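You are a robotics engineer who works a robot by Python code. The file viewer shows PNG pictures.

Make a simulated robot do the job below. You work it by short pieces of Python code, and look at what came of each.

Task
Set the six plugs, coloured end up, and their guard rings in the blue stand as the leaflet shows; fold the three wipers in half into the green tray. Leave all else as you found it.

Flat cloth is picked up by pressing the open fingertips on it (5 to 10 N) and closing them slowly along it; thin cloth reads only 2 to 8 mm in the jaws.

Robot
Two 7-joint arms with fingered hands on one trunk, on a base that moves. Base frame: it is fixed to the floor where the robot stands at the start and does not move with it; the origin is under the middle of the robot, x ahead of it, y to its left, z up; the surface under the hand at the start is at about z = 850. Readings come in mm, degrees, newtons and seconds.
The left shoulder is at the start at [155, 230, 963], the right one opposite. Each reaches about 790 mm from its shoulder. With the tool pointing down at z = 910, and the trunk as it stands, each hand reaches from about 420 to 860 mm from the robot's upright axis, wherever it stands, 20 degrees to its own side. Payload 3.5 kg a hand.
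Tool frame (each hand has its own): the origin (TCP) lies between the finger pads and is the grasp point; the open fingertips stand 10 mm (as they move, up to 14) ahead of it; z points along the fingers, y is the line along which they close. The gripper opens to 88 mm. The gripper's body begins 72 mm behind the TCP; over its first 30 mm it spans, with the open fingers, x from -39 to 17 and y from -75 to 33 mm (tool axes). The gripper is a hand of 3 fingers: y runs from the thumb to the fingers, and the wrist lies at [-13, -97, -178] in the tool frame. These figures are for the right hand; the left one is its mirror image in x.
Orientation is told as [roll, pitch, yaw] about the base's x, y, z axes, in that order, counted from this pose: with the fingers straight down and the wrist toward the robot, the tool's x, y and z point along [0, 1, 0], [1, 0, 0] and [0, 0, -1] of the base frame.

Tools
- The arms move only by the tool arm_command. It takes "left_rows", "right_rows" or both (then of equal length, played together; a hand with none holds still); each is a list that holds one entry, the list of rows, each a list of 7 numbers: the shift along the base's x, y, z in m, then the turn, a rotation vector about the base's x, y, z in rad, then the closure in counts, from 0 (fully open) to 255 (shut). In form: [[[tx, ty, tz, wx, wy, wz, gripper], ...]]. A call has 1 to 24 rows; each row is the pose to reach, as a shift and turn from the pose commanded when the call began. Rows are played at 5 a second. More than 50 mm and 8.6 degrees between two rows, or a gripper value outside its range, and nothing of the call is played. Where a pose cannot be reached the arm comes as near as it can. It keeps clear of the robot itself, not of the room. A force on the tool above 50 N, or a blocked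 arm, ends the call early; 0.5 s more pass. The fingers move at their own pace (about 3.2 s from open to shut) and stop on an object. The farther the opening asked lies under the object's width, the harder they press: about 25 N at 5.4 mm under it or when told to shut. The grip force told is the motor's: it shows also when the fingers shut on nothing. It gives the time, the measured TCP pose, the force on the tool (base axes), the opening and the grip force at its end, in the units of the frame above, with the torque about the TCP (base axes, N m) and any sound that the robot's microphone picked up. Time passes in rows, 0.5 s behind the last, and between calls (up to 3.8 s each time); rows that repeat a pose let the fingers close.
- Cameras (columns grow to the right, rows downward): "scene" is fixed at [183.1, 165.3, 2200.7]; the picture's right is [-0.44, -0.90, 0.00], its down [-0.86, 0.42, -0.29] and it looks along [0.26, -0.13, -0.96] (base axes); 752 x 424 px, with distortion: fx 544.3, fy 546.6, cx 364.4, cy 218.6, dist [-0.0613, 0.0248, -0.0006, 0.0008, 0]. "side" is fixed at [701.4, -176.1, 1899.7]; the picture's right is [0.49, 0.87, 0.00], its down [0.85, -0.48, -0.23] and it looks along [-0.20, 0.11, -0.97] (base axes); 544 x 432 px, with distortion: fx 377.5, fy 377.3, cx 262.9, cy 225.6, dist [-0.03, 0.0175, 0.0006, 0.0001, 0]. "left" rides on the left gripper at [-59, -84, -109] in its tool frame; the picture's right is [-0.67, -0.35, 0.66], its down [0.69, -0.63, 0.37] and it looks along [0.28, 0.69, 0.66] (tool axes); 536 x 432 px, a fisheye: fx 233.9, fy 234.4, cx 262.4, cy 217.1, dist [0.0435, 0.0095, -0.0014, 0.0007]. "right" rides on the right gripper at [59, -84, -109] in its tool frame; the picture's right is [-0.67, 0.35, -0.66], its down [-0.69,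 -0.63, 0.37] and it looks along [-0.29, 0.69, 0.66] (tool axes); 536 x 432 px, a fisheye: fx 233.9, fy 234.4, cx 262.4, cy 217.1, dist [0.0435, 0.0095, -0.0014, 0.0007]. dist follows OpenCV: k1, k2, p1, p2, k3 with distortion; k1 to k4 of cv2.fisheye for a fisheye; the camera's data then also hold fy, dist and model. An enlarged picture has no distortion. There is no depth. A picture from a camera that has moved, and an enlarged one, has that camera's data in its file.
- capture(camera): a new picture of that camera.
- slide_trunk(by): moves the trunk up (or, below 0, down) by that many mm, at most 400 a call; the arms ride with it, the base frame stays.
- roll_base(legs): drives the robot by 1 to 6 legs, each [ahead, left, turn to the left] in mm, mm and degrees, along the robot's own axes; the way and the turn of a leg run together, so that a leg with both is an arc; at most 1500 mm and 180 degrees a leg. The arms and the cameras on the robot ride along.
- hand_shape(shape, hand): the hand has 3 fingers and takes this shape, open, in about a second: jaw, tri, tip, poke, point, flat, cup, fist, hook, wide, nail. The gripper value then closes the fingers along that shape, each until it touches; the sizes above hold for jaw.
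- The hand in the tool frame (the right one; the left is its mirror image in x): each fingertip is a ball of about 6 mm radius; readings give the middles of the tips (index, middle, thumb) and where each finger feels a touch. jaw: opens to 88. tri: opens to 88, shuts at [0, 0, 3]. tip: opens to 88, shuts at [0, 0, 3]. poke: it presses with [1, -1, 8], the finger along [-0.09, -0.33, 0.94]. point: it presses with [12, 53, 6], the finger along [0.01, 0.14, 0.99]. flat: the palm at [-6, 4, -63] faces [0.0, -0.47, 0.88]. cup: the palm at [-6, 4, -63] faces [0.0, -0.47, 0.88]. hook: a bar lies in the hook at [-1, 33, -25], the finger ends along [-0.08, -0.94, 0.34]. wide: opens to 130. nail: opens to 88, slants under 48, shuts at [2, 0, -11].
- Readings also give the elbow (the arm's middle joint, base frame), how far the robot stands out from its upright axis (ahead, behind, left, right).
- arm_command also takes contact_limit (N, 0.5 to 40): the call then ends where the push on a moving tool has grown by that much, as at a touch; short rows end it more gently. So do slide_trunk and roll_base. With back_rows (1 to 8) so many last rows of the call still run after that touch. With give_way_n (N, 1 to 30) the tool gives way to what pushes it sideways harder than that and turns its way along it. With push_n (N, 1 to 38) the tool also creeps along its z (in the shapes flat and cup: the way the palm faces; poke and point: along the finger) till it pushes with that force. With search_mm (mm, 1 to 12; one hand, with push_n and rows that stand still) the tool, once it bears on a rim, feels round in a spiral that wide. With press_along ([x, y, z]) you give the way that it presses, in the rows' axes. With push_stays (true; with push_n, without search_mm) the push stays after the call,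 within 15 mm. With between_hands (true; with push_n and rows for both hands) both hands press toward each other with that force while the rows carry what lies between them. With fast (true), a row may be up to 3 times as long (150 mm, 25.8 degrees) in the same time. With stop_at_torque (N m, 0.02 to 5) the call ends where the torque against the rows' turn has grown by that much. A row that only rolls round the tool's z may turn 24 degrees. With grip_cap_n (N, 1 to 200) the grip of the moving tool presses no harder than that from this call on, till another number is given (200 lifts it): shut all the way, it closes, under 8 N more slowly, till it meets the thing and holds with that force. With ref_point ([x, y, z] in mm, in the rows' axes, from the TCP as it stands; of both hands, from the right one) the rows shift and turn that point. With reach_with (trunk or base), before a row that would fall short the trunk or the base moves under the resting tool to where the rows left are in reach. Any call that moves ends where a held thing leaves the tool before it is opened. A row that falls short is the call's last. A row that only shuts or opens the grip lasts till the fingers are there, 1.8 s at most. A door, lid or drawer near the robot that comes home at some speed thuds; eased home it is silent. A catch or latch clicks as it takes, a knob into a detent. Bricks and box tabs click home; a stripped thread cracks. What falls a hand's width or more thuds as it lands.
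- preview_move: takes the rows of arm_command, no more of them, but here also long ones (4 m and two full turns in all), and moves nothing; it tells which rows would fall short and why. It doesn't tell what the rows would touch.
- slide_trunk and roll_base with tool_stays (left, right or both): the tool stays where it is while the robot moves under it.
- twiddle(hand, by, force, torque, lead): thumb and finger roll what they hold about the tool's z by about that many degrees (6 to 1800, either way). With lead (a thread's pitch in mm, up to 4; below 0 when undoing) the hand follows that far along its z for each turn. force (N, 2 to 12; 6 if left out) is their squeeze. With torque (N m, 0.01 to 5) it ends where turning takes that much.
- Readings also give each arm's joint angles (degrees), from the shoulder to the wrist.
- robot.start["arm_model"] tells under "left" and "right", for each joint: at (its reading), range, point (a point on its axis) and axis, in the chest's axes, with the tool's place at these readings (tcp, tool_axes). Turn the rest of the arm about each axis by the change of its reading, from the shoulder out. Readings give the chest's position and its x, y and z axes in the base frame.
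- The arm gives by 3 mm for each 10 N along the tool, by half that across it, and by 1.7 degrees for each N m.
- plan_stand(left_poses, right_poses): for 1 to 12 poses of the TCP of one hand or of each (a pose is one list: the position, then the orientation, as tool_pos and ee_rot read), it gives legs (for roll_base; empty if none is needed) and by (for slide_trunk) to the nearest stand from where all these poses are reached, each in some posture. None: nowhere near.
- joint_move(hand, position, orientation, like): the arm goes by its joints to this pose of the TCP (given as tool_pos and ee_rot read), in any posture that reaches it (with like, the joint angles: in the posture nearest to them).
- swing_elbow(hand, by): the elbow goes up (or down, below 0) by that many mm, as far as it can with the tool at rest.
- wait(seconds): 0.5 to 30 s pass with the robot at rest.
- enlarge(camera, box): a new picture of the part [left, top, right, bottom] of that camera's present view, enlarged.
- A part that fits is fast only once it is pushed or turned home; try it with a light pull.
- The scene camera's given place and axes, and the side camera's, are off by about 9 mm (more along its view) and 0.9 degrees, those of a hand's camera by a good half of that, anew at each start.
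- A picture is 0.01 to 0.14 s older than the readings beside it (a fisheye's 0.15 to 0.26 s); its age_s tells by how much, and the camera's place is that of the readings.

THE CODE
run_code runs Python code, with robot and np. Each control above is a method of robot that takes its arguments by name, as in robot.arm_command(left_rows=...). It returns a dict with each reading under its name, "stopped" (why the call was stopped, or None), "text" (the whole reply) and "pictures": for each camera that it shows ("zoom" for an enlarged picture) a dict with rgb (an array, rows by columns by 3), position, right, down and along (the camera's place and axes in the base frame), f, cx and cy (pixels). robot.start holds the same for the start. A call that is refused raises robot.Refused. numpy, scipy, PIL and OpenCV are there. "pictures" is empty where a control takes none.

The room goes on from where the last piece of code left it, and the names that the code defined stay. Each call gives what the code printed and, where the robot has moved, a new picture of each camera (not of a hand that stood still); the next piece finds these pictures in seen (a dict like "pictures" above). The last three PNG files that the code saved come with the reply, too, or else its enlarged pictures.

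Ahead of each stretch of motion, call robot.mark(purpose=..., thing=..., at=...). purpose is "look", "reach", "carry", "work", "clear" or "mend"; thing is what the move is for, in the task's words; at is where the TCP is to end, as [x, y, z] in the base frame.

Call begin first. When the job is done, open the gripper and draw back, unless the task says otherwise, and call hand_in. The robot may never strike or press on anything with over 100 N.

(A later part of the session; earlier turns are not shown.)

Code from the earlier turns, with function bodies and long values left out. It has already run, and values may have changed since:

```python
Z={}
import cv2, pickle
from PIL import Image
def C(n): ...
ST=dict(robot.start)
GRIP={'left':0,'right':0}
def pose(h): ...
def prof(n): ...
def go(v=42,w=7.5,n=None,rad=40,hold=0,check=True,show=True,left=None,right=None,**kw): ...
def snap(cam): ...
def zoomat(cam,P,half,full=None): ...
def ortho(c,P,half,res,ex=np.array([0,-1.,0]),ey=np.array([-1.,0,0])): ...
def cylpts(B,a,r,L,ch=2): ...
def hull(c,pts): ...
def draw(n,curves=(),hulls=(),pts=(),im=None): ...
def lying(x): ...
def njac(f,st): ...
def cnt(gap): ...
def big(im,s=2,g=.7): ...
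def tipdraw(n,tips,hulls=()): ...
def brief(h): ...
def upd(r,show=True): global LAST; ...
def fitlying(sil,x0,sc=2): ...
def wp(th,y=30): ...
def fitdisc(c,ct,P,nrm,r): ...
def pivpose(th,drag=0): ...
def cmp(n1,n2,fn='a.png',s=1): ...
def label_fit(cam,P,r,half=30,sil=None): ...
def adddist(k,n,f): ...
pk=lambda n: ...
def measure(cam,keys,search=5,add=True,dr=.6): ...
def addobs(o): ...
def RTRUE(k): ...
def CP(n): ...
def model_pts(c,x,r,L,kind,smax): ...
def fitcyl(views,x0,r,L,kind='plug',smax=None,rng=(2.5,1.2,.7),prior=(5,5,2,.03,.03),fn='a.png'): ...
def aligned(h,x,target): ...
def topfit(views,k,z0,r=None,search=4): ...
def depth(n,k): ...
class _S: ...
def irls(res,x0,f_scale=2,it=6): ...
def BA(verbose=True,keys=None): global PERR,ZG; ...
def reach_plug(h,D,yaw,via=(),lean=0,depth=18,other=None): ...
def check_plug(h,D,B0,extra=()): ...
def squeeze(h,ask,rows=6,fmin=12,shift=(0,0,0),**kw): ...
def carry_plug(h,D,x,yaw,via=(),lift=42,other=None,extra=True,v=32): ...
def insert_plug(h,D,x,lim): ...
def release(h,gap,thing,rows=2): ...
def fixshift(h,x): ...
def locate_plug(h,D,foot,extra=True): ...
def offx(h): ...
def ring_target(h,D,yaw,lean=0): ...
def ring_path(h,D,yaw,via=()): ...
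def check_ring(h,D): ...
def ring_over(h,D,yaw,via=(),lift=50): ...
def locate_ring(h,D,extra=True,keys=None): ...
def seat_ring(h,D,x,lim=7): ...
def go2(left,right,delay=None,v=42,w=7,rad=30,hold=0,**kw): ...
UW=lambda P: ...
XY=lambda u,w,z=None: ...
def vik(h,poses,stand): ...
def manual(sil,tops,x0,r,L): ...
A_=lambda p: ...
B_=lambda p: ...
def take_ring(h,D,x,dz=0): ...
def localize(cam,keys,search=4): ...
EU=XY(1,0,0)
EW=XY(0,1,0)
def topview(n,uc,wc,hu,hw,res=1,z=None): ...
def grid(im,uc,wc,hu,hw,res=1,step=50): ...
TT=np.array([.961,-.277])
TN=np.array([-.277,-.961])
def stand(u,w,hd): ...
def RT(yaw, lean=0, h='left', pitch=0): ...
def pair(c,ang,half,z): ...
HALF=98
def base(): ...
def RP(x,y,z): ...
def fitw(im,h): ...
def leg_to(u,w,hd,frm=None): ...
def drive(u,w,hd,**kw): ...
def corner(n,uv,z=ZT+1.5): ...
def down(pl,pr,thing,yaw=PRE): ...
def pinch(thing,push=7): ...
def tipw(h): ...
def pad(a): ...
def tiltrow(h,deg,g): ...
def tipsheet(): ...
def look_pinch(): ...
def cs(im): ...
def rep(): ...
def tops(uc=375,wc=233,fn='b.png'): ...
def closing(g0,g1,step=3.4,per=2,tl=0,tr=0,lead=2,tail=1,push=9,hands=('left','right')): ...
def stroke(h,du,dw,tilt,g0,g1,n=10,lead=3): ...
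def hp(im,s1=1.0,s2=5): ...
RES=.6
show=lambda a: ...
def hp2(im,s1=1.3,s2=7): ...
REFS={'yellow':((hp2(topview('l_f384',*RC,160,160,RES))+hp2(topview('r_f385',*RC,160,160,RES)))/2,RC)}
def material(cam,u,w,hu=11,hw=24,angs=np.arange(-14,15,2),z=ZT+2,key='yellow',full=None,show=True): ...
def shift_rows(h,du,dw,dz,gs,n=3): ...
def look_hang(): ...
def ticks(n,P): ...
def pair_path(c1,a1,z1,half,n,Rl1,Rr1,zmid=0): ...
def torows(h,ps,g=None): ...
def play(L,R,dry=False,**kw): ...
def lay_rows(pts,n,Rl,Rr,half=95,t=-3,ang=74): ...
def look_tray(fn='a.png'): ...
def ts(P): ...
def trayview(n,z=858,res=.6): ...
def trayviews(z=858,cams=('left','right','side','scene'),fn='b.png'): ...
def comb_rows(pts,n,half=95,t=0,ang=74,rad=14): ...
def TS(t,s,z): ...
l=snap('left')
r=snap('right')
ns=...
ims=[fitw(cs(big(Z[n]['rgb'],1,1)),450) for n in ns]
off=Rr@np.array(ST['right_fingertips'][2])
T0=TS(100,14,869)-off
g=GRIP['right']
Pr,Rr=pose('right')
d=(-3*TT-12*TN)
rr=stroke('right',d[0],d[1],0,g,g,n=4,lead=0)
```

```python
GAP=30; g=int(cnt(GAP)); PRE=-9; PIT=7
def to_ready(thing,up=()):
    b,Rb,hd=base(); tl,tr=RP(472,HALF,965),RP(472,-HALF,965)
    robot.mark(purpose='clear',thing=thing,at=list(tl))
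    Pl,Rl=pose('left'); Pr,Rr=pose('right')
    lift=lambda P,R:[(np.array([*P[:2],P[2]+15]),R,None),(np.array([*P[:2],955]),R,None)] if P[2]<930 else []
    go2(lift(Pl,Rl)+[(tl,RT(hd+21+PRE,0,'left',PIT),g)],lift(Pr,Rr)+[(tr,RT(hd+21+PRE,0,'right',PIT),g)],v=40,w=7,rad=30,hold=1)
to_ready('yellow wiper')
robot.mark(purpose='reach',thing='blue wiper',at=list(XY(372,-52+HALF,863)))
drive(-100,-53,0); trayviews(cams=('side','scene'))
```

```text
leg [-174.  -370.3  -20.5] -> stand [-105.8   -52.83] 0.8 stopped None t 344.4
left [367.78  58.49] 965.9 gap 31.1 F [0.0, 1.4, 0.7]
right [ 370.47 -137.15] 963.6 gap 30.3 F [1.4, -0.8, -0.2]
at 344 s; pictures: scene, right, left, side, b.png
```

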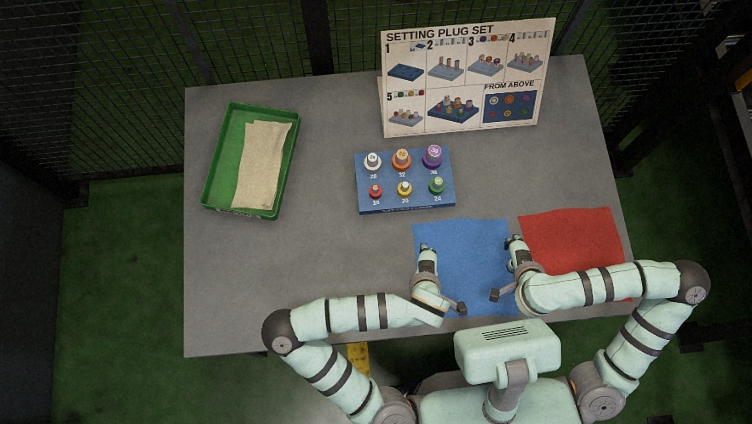

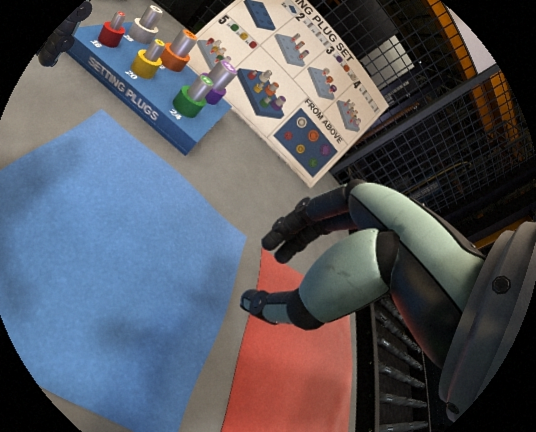

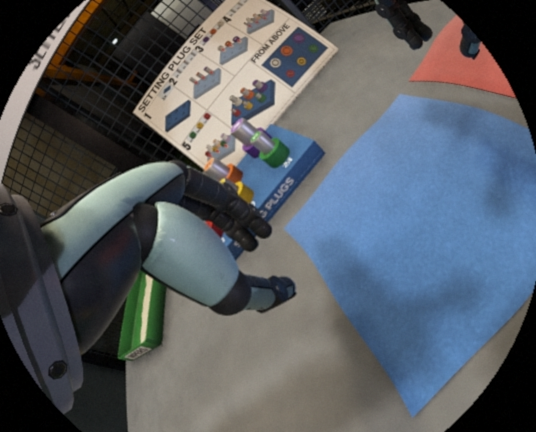

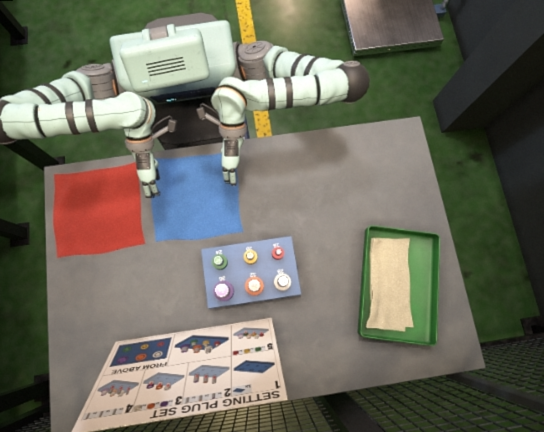

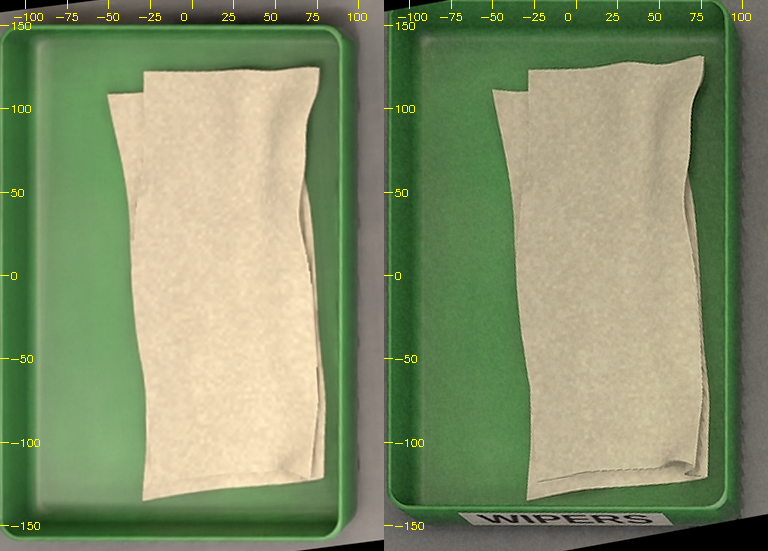

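```python
l=snap('left'); r=snap('right'); s=snap('side')
print('left FL',corner(l,(287,229)),'FR',corner(l,(402,94)),'NL',corner(l,(414,416)),'| right FL',corner(r,(103,110)),'FR',corner(r,(246,238)))
RCb=(375,-52)
ims=[grid(topview(n,*RCb,160,160,.7),*RCb,160,160,.7) for n in (l,r,s)]
Image.fromarray(np.hstack(ims)).save('a.png')
REFS['blue']=((hp2(topview(l,*RCb,160,160,RES))+hp2(topview(r,*RCb,160,160,RES)))/2,RCb)
def edges(n,rc,ws,col,us=(375,)):
    im=topview(n,*rc,160,160,.5).astype(float); sc={'blue':im[...,2]-im[...,0],'red':im[...,0]-im[...,1],'yellow':im[...,0]-im[...,2]}[col]/(im.sum(2)+1)
    th=(np.median(sc[280:360,280:360])+0.0)/2; out=[]
    for w in ws:
        c=int(round((rc[1]+160-w)/.5)); m=np.where(sc[:,c-2:c+3].mean(1)>th)[0]; m=m[(m>35)&(m<610)]
        out.append((w,round(rc[0]+160-m.min()*.5,1),round(rc[0]+160-m.max()*.5,1)))
    for u in us:
        rr=int(round((rc[0]+160-u)/.5)); m=np.where(sc[rr-2:rr+3].mean(0)>th)[0]; m=m[(m>40)&(m<600)]
        out.append(('sides',round(rc[1]+160-m.min()*.5,1),round(rc[1]+160-m.max()*.5,1)))
    return [tuple(float(x) if not isinstance(x,str) else x for x in o) for o in out]
for n in (l,r,s): print(n,edges(n,RCb,[46,-52,-150],'blue'))
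```

```text
left FL [499.3  63. ] FR [ 490.1 -184.3] NL [251.2  77.8] | right FL [504.4  63.7] FR [ 490.7 -182.9]
l_f642 [(46.0, 505.0, 256.0), (-52.0, 507.5, 255.0), (-150.0, 494.0, 303.5), ('sides', 70.5, -183.5)]
r_f643 [(46.0, 503.0, 341.5), (-52.0, 505.5, 232.0), (-150.0, 493.0, 251.5), ('sides', 70.5, -183.0)]
sd_f644 [(46.0, 502.5, 354.0), (-52.0, 505.5, 253.5), (-150.0, 493.5, 245.5), ('sides', 70.0, -182.5)]
at 344 s; pictures: a.png
```

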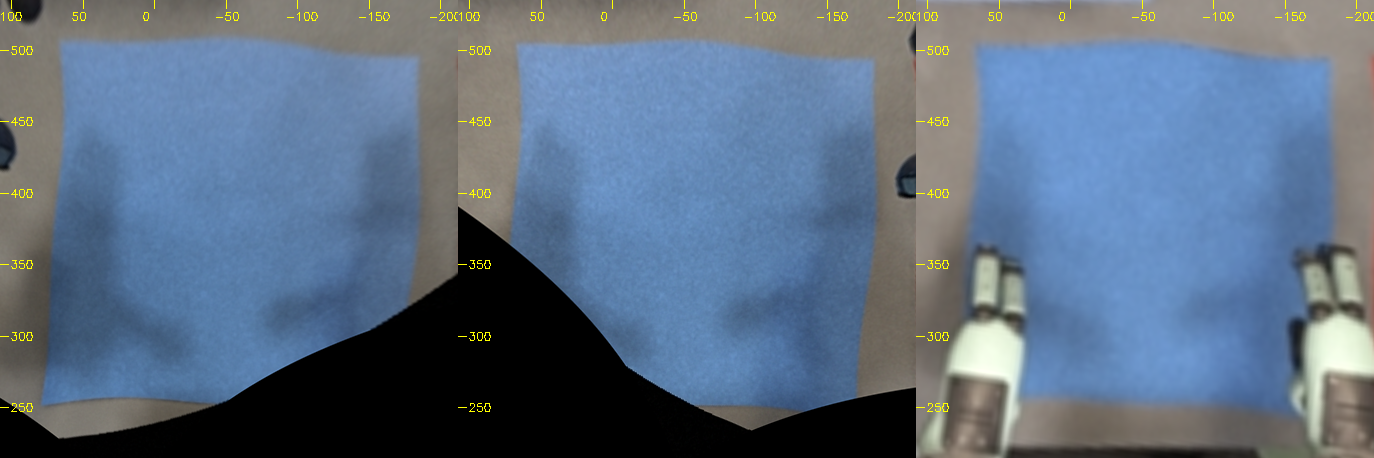

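```python
def raise_fold(thing,ml,mr,ahead=23,feed=24):
    ml,mr=np.array(ml,float),np.array(mr,float); d=ml-mr; ang=np.degrees(np.arctan2(-d[0],d[1])); f=np.array([np.cos(np.radians(ang)),np.sin(np.radians(ang))])
    paths={}
    for h,m in (('left',ml),('right',mr)):
        R=RT(ang+PRE,0,h,PIT); P=XY(*(m-ahead*f),861.5)-R@np.array([0,-21.5,2.5]); paths[h]=[(P+[0,0,30],R),(P,R)]
    robot.mark(purpose='reach',thing=thing,at=list(paths['left'][1][0]))
    go(**paths,v=26,w=6,rad=15); rep()
    robot.mark(purpose='work',thing=thing+' (raise the fold)',at=list(paths['left'][1][0]+XY(*(feed*f),-4)))
    rows={h+'_rows':[stroke(h,*(feed*f),0,GRIP[h],GRIP[h],n=6,lead=7)] for h in paths}
    upd(robot.arm_command(**rows,push_n=7)); rep()
    for h in paths: print(h,'thumb',UW(tipw(h)[2]).round(1),tipw(h)[2][2].round(1))
    return ang,f
ang,fd=raise_fold('blue wiper',(379.5,42),(370,-154))
look_pinch(); tops(*RCb)
```

```text
left [377.4  39.2] 866.4 rot [-0.2, -6.9, -32.5] F [-1.2, 2.4, 1.6] load at y=110 gap 31.3 grip 0.0 [[-5.5, 22.3, 2.9], [8.9, 22.0, 3.4], [-0.2, -21.6, 1.9]] None
right [ 368.2 -156.3] 866.6 rot [0.1, -7.0, -32.8] F [-0.7, -1.4, 0.1] load at y=-92 gap 30.3 grip 0.1 [[5.1, 21.0, 3.5], [-10.4, 21.0, 3.1], [0.0, -21.5, 1.7]] None
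345.9 None
left [401.8  38.6] 862.7 rot [-0.3, -6.8, -32.5] F [-1.5, 2.3, 4.4] load at y=-5 gap 30.9 grip 0.0 [[-5.5, 22.3, 2.9], [8.9, 22.0, 3.4], [0.4, -19.6, 1.7]] None
right [ 392.7 -157.6] 863.0 rot [0.1, -6.9, -32.8] F [-1.2, -0.4, -0.4] load at y=112 gap 29.2 grip 0.2 [[5.1, 21.0, 3.5], [-10.4, 21.0, 3.1], [0.9, -18.2, 2.1]] None
349.0 None
left thumb [383.   42.8] 858.7
right thumb [ 375.4 -153.1] 858.7
at 349 s; pictures: scene, right, left, side, a.png, b.png
```

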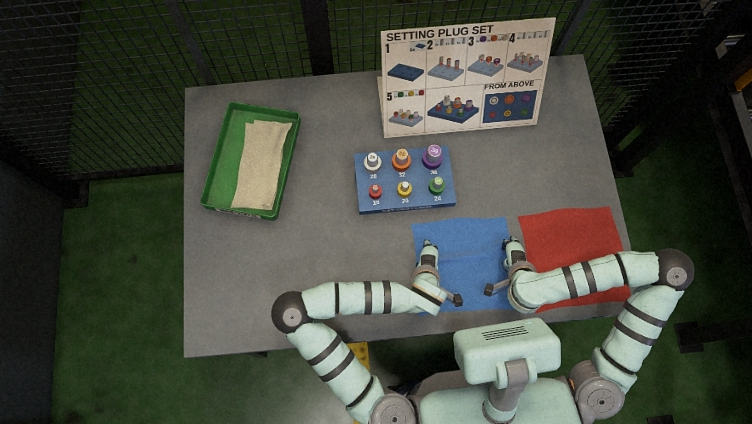

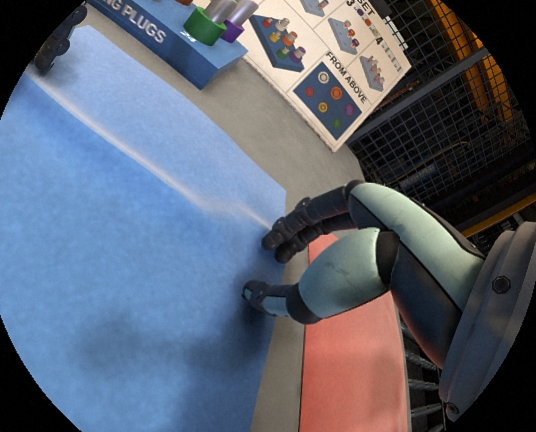

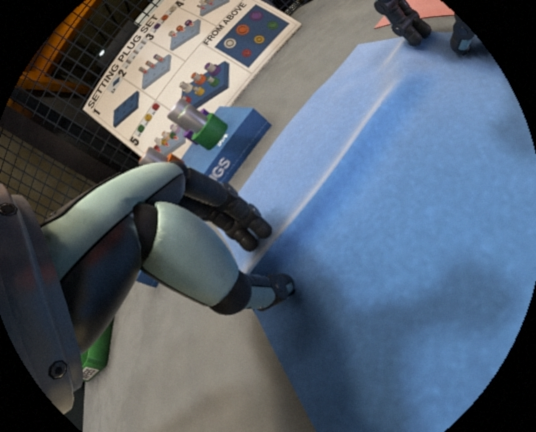

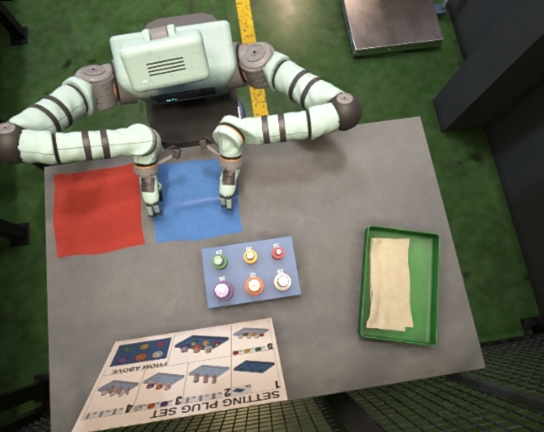

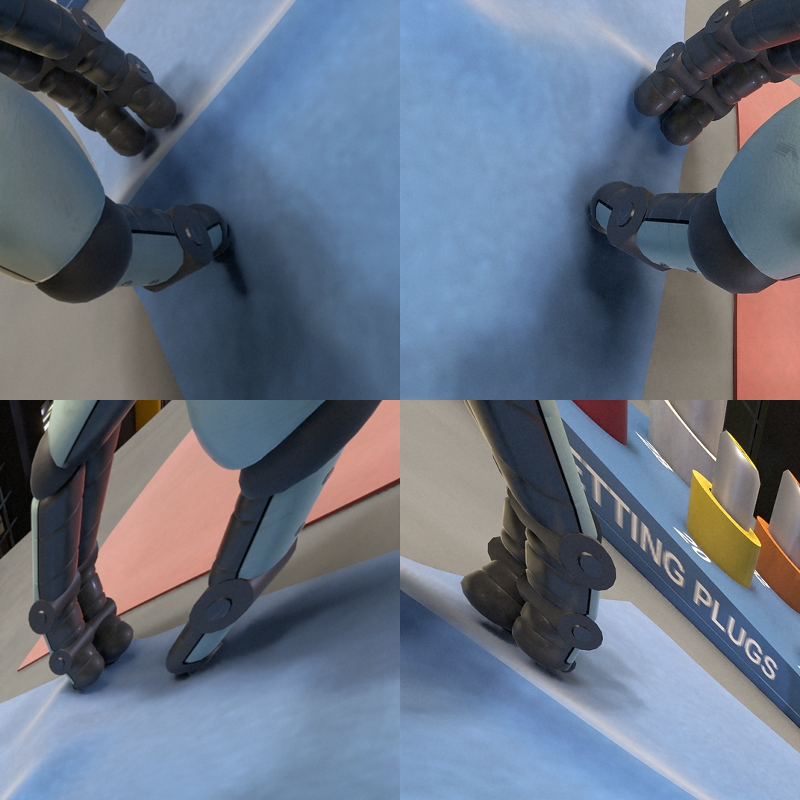

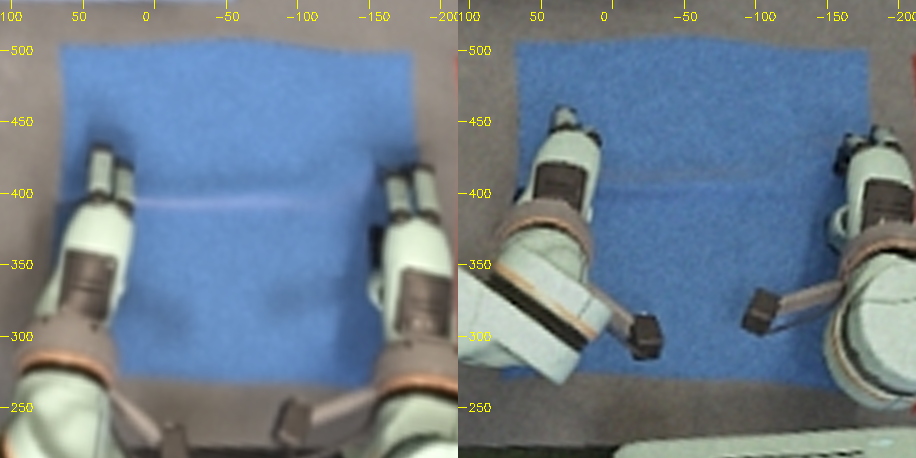

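```python
def hp3(im,s1=1.0,s2=5):
    g=im.astype(np.float32).mean(2); a=cv2.GaussianBlur(g,(0,0),s1); b=cv2.GaussianBlur(g,(0,0),s2); return np.clip((a-b)/np.maximum(b,10),-.05,.05)
def profile(ns,uc,wc,hu=55,hw=22,zs=np.arange(850,886,.75),res=.6,win=4):
    S=[]
    for z in zs:
        I=[hp3(ortho(C(n),XY(uc,wc,z),(hw+5,hu+5),res,ex=-EW,ey=-EU))[8:-8,8:-8] for n in ns]; sc=0
        for i in range(len(I)):
            for j in range(i):
                f=lambda a:cv2.GaussianBlur(a.mean(1,keepdims=True),(1,0),0,sigmaY=win)[:,0]
                sc=sc+f(I[i]*I[j])/np.sqrt(f(I[i]**2)*f(I[j]**2)+1e-12)
        S.append(sc/(len(I)*(len(I)-1)/2))
    S=np.array(S); im=np.clip(S[::-1,::-1]*300,0,255).astype(np.uint8)
    im=cv2.resize(im,None,fx=5*res,fy=5*.75,interpolation=cv2.INTER_CUBIC); im=cv2.cvtColor(im,cv2.COLOR_GRAY2RGB)
    for u in range(int(np.ceil((uc-hu)/10)*10),int(uc+hu),10):
        c=int((u-(uc-hu))*5); cv2.line(im,(c,0),(c,6),(255,255,0),1); cv2.putText(im,str(u),(c-12,18),0,.35,(255,255,0),1)
    for z in (853,863,873):
        rr=int((zs[-1]+.375-z)*5); cv2.line(im,(0,rr),(10,rr),(255,255,0),1); cv2.putText(im,str(z),(12,rr+4),0,.35,(255,255,0),1)
    return cv2.putText(im,f'w={wc}',(40,40),0,.5,(0,255,255),1)
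l=snap('left'); r=snap('right'); ims=[]
for wc in (-5,-45,-85,-120):
    P=XY(402,wc,860); ns=[zoomat('left',P,70,l),zoomat('right',P,70,r),zoomat('side',P,80),zoomat('scene',P,80)]
    ims.append(np.hstack([profile(ns[:2],402,wc,hw=14),profile(ns,402,wc,hw=14)]))
Image.fromarray(np.vstack(ims)).save('a.png')
ns=[zoomat('left',XY(400,55,860),45,l),zoomat('right',XY(410,-150,860),50,r),zoomat('left',XY(410,-140,860),60,l)]
Image.fromarray(np.hstack([fitw(cs(big(Z[n]['rgb'],1,.8)),450) for n in ns])).save('b.png')
```

```text
at 349 s; pictures: a.png, b.png
```

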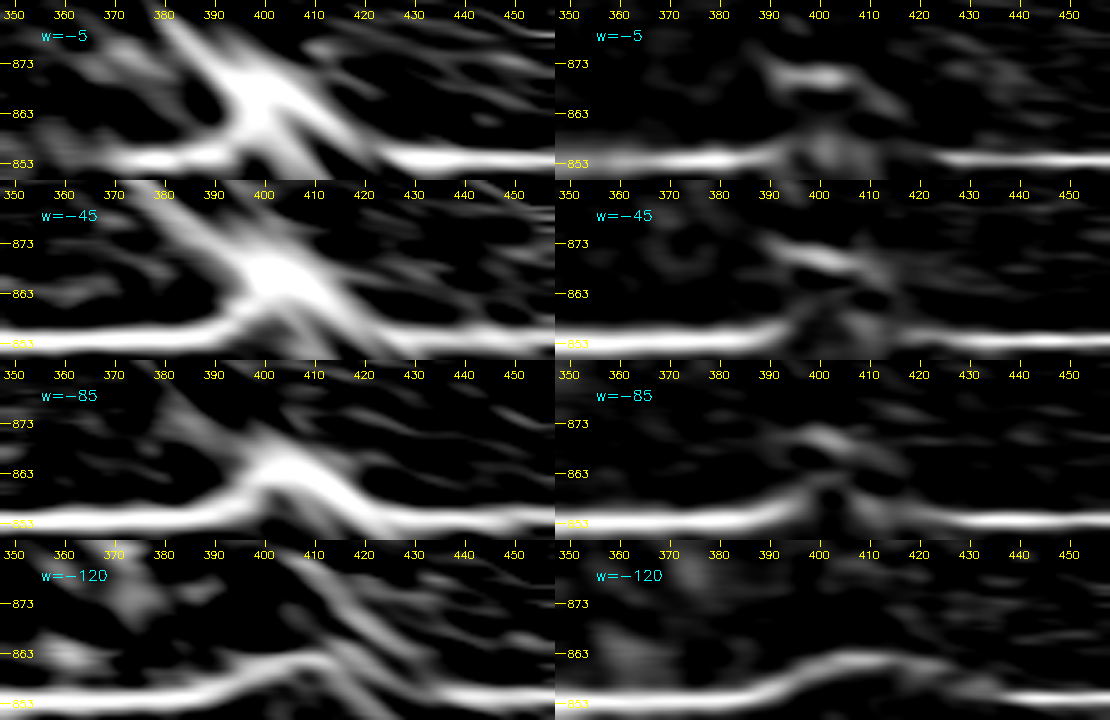

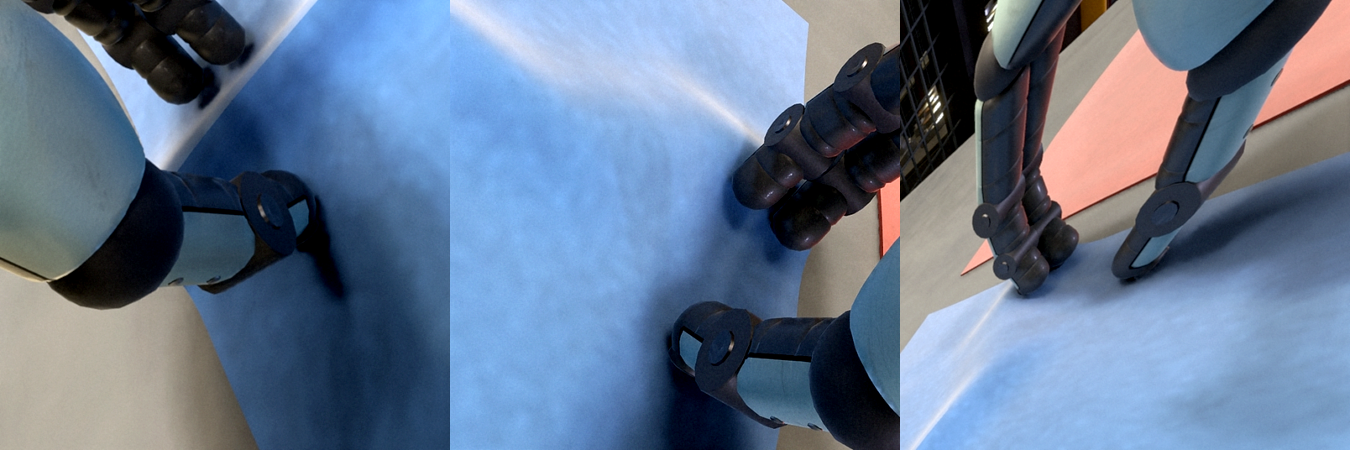

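```python
robot.mark(purpose='mend',thing='blue wiper (raise the fold)',at=list(XY(405,-159,861)))
Pr,Rr=pose('right'); R1=RT(ang+PRE,0,'right',1.0); g46=cnt(46)
go(right=[(Pr+[0,0,16],None,cnt(36)),(XY(405,-159,879),R1,g46),(XY(405,-159,865),R1,g46)],n=6,rad=5)
upd(robot.arm_command(right_rows=[[[0,0,0,0,0,0,int(g46)]]*5],push_n=7)); rep()
def profiles(uc,wcs,fn='b.png'):
    l=snap('left'); r=snap('right'); ims=[]
    for wc in wcs:
        P=XY(uc,wc,860); ns=[zoomat('left',P,70,l),zoomat('right',P,70,r),zoomat('side',P,80),zoomat('scene',P,80)]
        ims.append(np.hstack([profile(ns[:2],uc,wc,hw=12),profile(ns,uc,wc,hw=12)]))
    Image.fromarray(np.vstack(ims)).save(fn)
look_pinch(); profiles(402,(10,-85,-120))
```

```text
left [402.5  38.4] 863.7 rot [-0.2, -6.9, -32.5] F [3.1, -0.8, 4.7] load at y=3 gap 31.5 grip 0.1 [[-5.5, 22.3, 2.9], [8.9, 22.0, 3.4], [-0.6, -21.9, 2.3]] None
right [ 404.5 -158.7] 860.8 rot [-0.1, -1.2, -32.8] F [1.1, -1.7, 4.3] load at y=-85 gap 45.6 grip 0.1 [[4.9, 28.9, 3.5], [-10.2, 28.9, 2.8], [0.0, -29.3, 2.4]] None
351.9 None
at 352 s; pictures: scene, right, side, a.png, b.png
```

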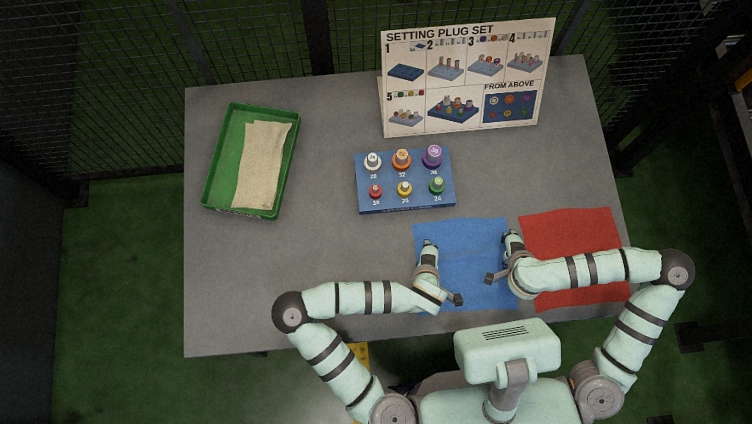

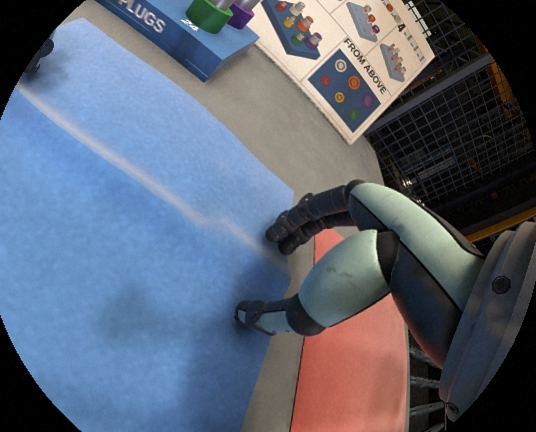

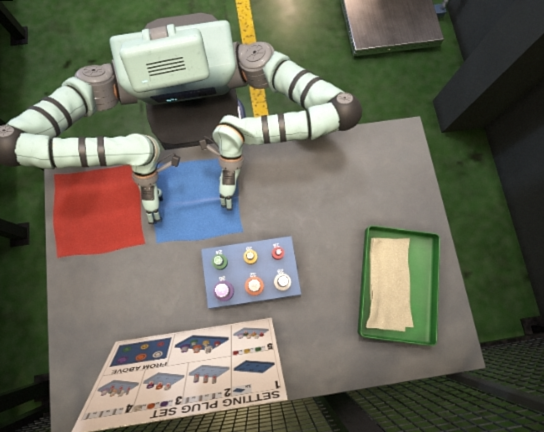

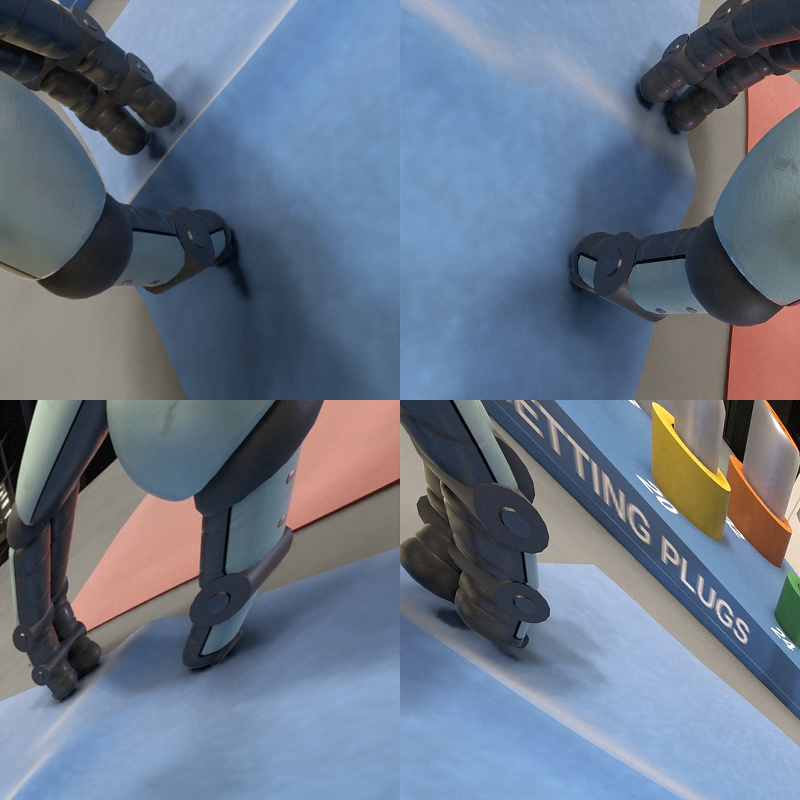

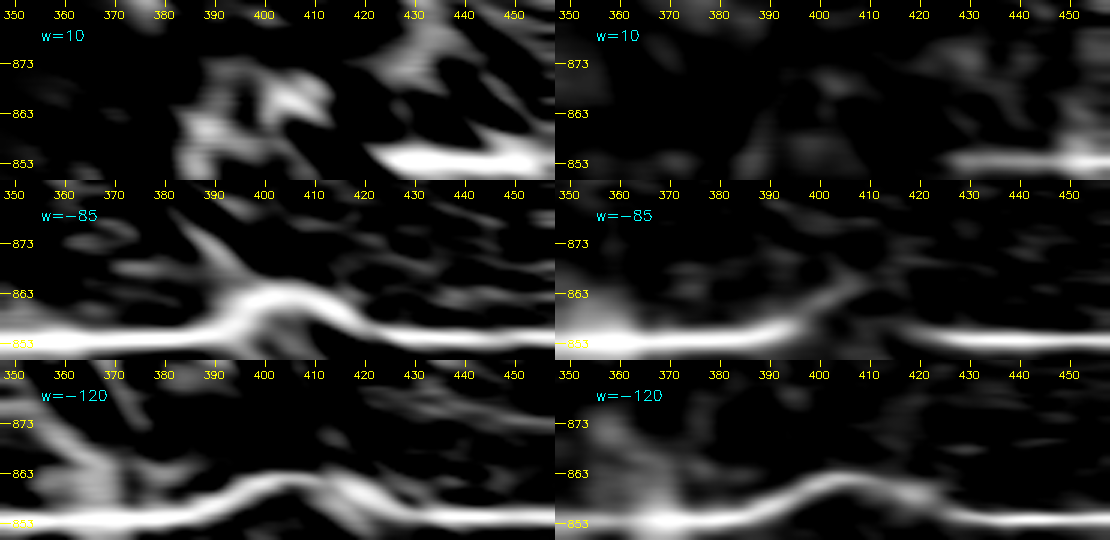

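```python
tops(*RCb)
l=snap('left'); r=snap('right'); s=snap('side'); c=zoomat('scene',XY(375,-52,855),170)
for n in (l,r,s,c): print(n,edges(n,RCb,[55,10,-52,-120,-150,-165],'blue'))
material('right',345,-120,key='blue',angs=np.arange(-6,7,2)); material('right',455,-110,key='blue',angs=np.arange(-6,7,2)); material('left',345,-10,key='blue',angs=np.arange(-6,7,2))
Image.fromarray(np.hstack([grid(topview(n,*RCb,160,160,.7),*RCb,160,160,.7) for n in (l,r)])).save('a.png')
```

```text
l_f710 [(55.0, 517.0, 300.5), (10.0, 502.5, 261.5), (-52.0, 505.5, 302.0), (-120.0, 492.0, 323.5), (-150.0, 476.5, 331.5), (-165.0, 474.0, 329.5), ('sides', 71.0, -185.0)]
r_f711 [(55.0, 500.5, 420.0), (10.0, 501.5, 387.0), (-52.0, 506.0, 315.5), (-120.0, 498.0, 301.5), (-150.0, 496.0, 306.5), (-165.0, 496.0, 308.0), ('sides', -4.0, -191.0)]
sd_f712 [(55.0, 503.0, 392.5), (10.0, 503.5, 273.0), (-52.0, 507.5, 268.5), (-120.0, 500.0, 276.5), (-150.0, 498.0, 261.0), (-165.0, 498.0, 399.0), ('sides', 68.5, -159.5)]
sc_z714 [(55.0, 505.0, 271.5), (10.0, 505.0, 273.5), (-52.0, 509.0, 269.0), (-120.0, 501.0, 266.5), (-150.0, 499.0, 261.5), (-165.0, 499.5, 259.0), ('sides', 14.0, -163.0)]
right (345, -120) [(0.53, 6, np.float64(379.3), np.float64(-172.8)), (0.53, 4, np.float64(379.9), np.float64(-172.8)), (0.52, 2, np.float64(380.5), np.float64(-172.2))]
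right (455, -110) [(0.71, 2, np.float64(451.3), np.float64(-112.8)), (0.67, 4, np.float64(451.3), np.float64(-112.8)), (0.67, 0, np.float64(451.3), np.float64(-112.8))]
left (345, -10) [(0.89, 0, np.float64(330.1), np.float64(-10.8)), (0.86, -2, np.float64(330.1), np.float64(-10.8)), (0.83, 2, np.float64(330.1), np.float64(-10.8))]
at 352 s; pictures: b.png, a.png
```

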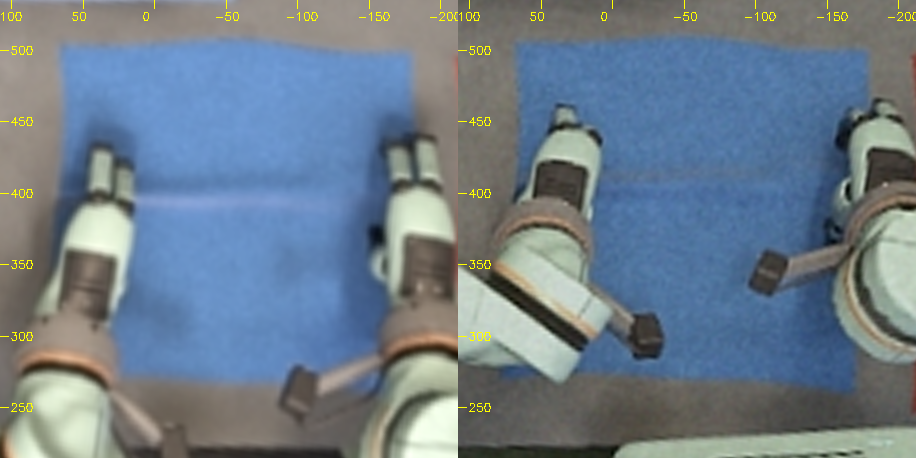

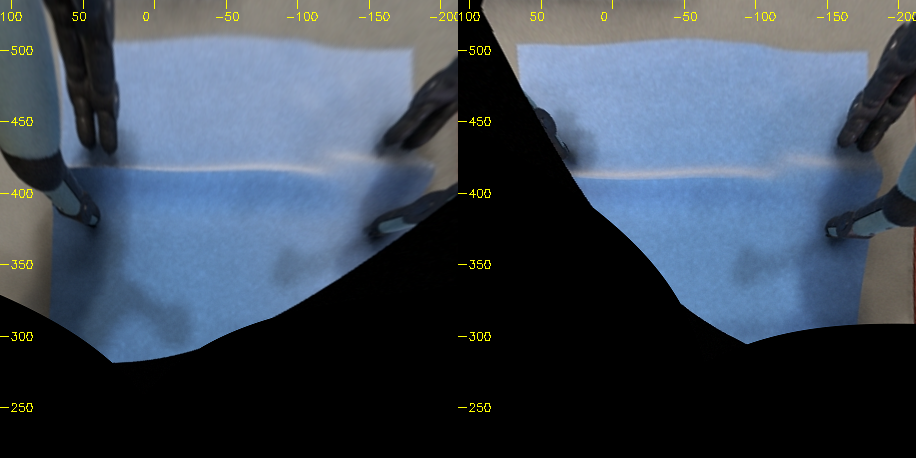

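```python
Pr,Rr=pose('right'); R1=RT(ang+PRE,0,'right',1.3); g36=cnt(37)
go(right=[(Pr+[0,0,15],None,g36),(XY(385,-156,877),R1,g36),(XY(385,-156,864.5),R1,g36)],n=6,rad=5)
upd(robot.arm_command(right_rows=[[[0,0,0,0,0,0,int(g36)]]*6],push_n=8)); rep()
profiles(395,(-85,-120),'c.png')
gs=[int(cnt(x)) for x in (33.5,30,26.5,23,19.5)]
upd(robot.arm_command(right_rows=[[[0,0,0,0,0,0,x] for x in gs]],push_n=8,grip_cap_n=8)); GRIP['right']=gs[-1]; rep()
look_pinch(); profiles(395,(-45,-85,-120))
c=zoomat('scene',XY(375,-52,855),170); print(edges(c,RCb,[55,10,-52,-120,-150,-165],'blue'))
```

```text
left [401.8  38.6] 863.9 rot [-0.2, -6.9, -32.5] F [2.7, 0.0, 5.6] load at y=-17 gap 30.8 grip 0.0 [[-5.5, 22.3, 2.9], [8.9, 22.0, 3.4], [-0.3, -22.0, 2.5]] None
right [ 385.  -156.6] 860.7 rot [-0.1, -1.1, -32.8] F [0.6, -3.1, 7.5] load at y=-66 gap 38.1 grip 0.2 [[5.0, 25.1, 2.9], [-10.0, 24.5, 2.7], [0.7, -25.4, 2.4]] None
355.0 None
left [401.9  38.7] 863.2 rot [-0.3, -6.9, -32.5] F [1.7, 0.0, 4.2] load at y=-16 gap 33.5 grip 0.0 [[-5.5, 22.3, 2.9], [8.9, 22.0, 3.4], [0.2, -22.9, 1.1]] None
right [ 386.  -156.4] 859.3 rot [-0.1, -1.4, -32.8] F [-0.4, -0.6, 7.3] load at y=-3 gap 21.1 grip 4.4 [[5.0, 11.4, 0.7], [-9.5, 16.9, 2.2], [0.5, -9.0, 0.7]] None
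356.7 None
[(55.0, 505.0, 270.5), (10.0, 504.5, 274.5), (-52.0, 509.0, 272.5), (-120.0, 501.0, 273.0), (-150.0, 499.0, 270.0), (-165.0, 499.5, 268.0), ('sides', 14.5, -152.5)]
at 358 s; pictures: scene, right, side, c.png, a.png, b.png
```

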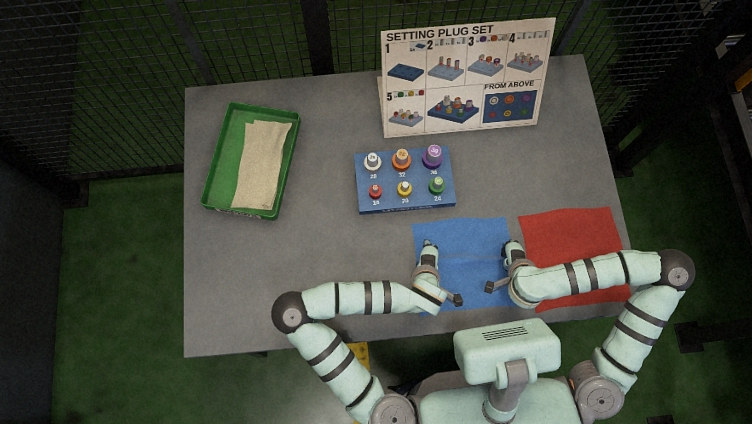

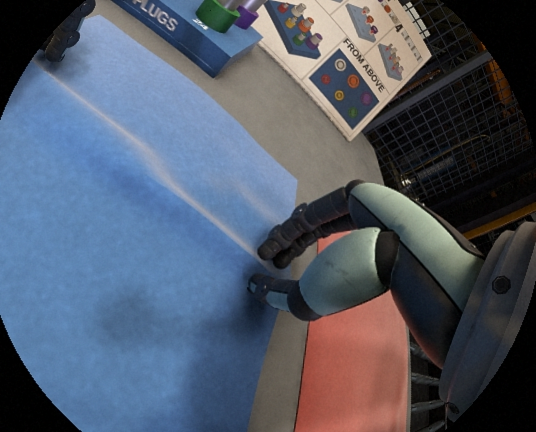

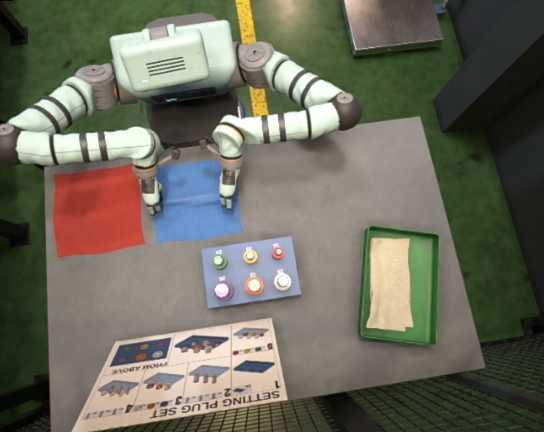

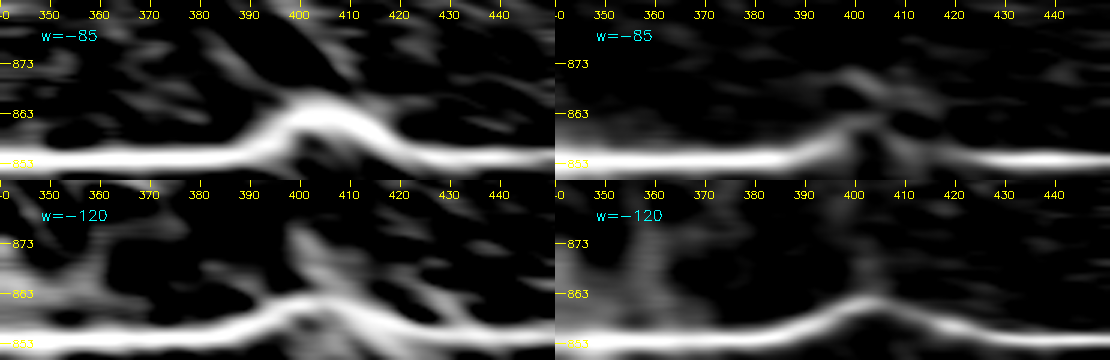

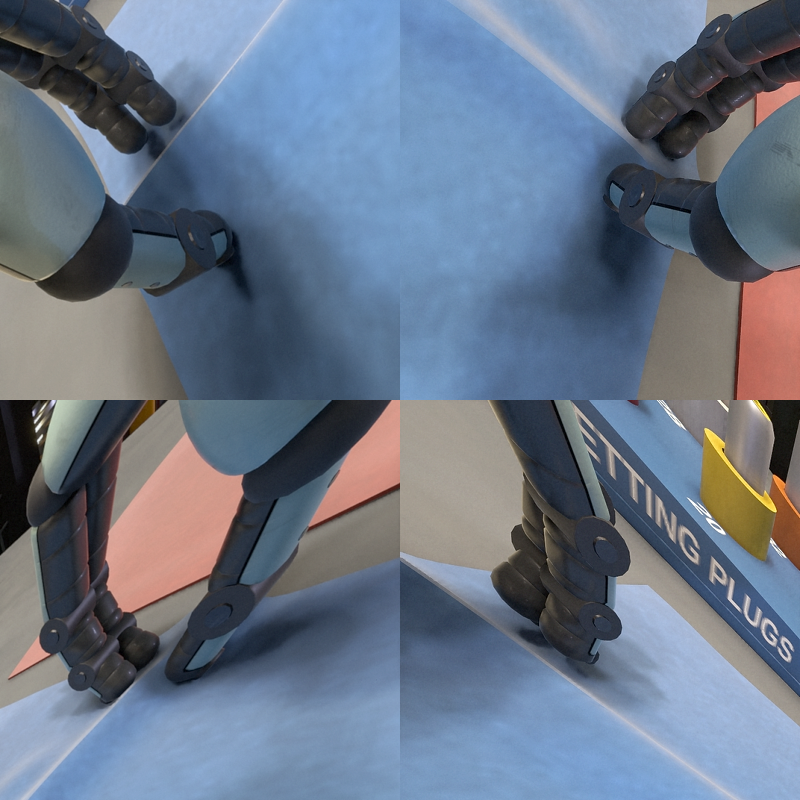

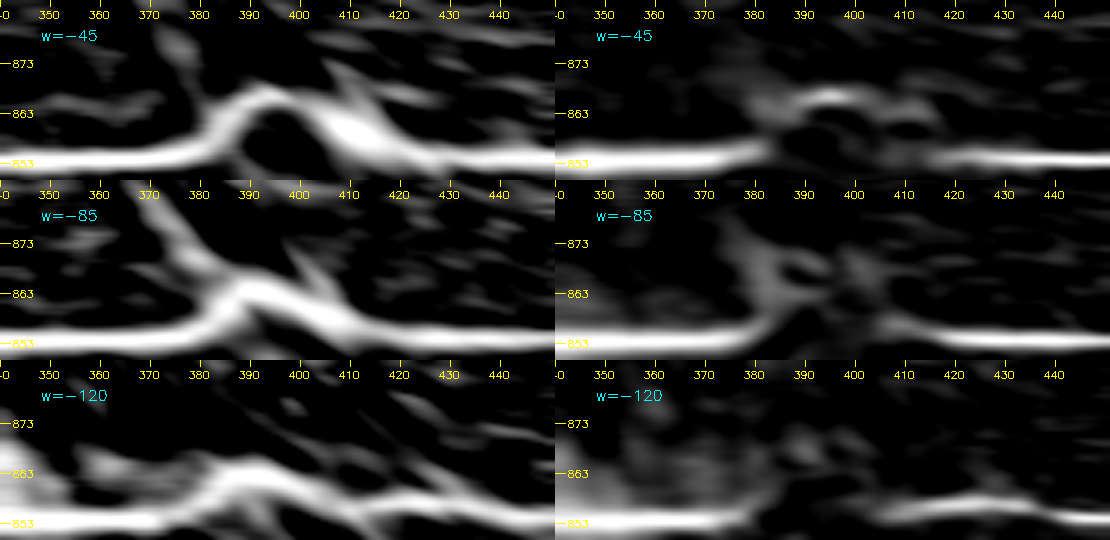

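```python
Pl,Rl=pose('left'); R1=RT(ang+PRE,0,'left',1.3); g28=cnt(27)
go(left=[(Pl+[0,0,19],None,g28),(XY(390,40,881),R1,g28),(XY(390,40,864.5),R1,g28)],n=6,rad=5)
gs=[int(g28)]*6+[int(cnt(x)) for x in (23,19.5)]
upd(robot.arm_command(left_rows=[[[0,0,0,0,0,0,x] for x in gs]],push_n=8,grip_cap_n=8)); GRIP['left']=gs[-1]; rep()
look_pinch(); profiles(395,(5,-25,-60,-110))
c=zoomat('scene',XY(375,-52,855),170); print(edges(c,RCb,[55,10,-52,-120,-150,-165],'blue'))
```

```text
left [390.6  39.7] 859.7 rot [0.1, -1.7, -33.0] F [0.4, 0.9, 10.4] load at y=16 gap 18.4 grip 0.8 [[-5.5, 11.3, 3.2], [9.5, 14.1, 3.1], [0.5, -10.4, 0.6]] None
right [ 386.1 -156.4] 859.9 rot [0.0, -1.4, -32.8] F [1.0, -0.7, 8.5] load at y=2 gap 19.6 grip 0.6 [[5.0, 14.5, 2.8], [-8.9, 15.8, 2.7], [0.0, -11.9, 0.5]] None
362.2 None
[(55.0, 504.5, 270.5), (10.0, 505.0, 274.5), (-52.0, 509.0, 272.5), (-120.0, 501.0, 273.0), (-150.0, 499.0, 270.0), (-165.0, 499.5, 268.0), ('sides', 13.0, -164.0)]
at 362 s; pictures: scene, left, side, a.png, b.png
```

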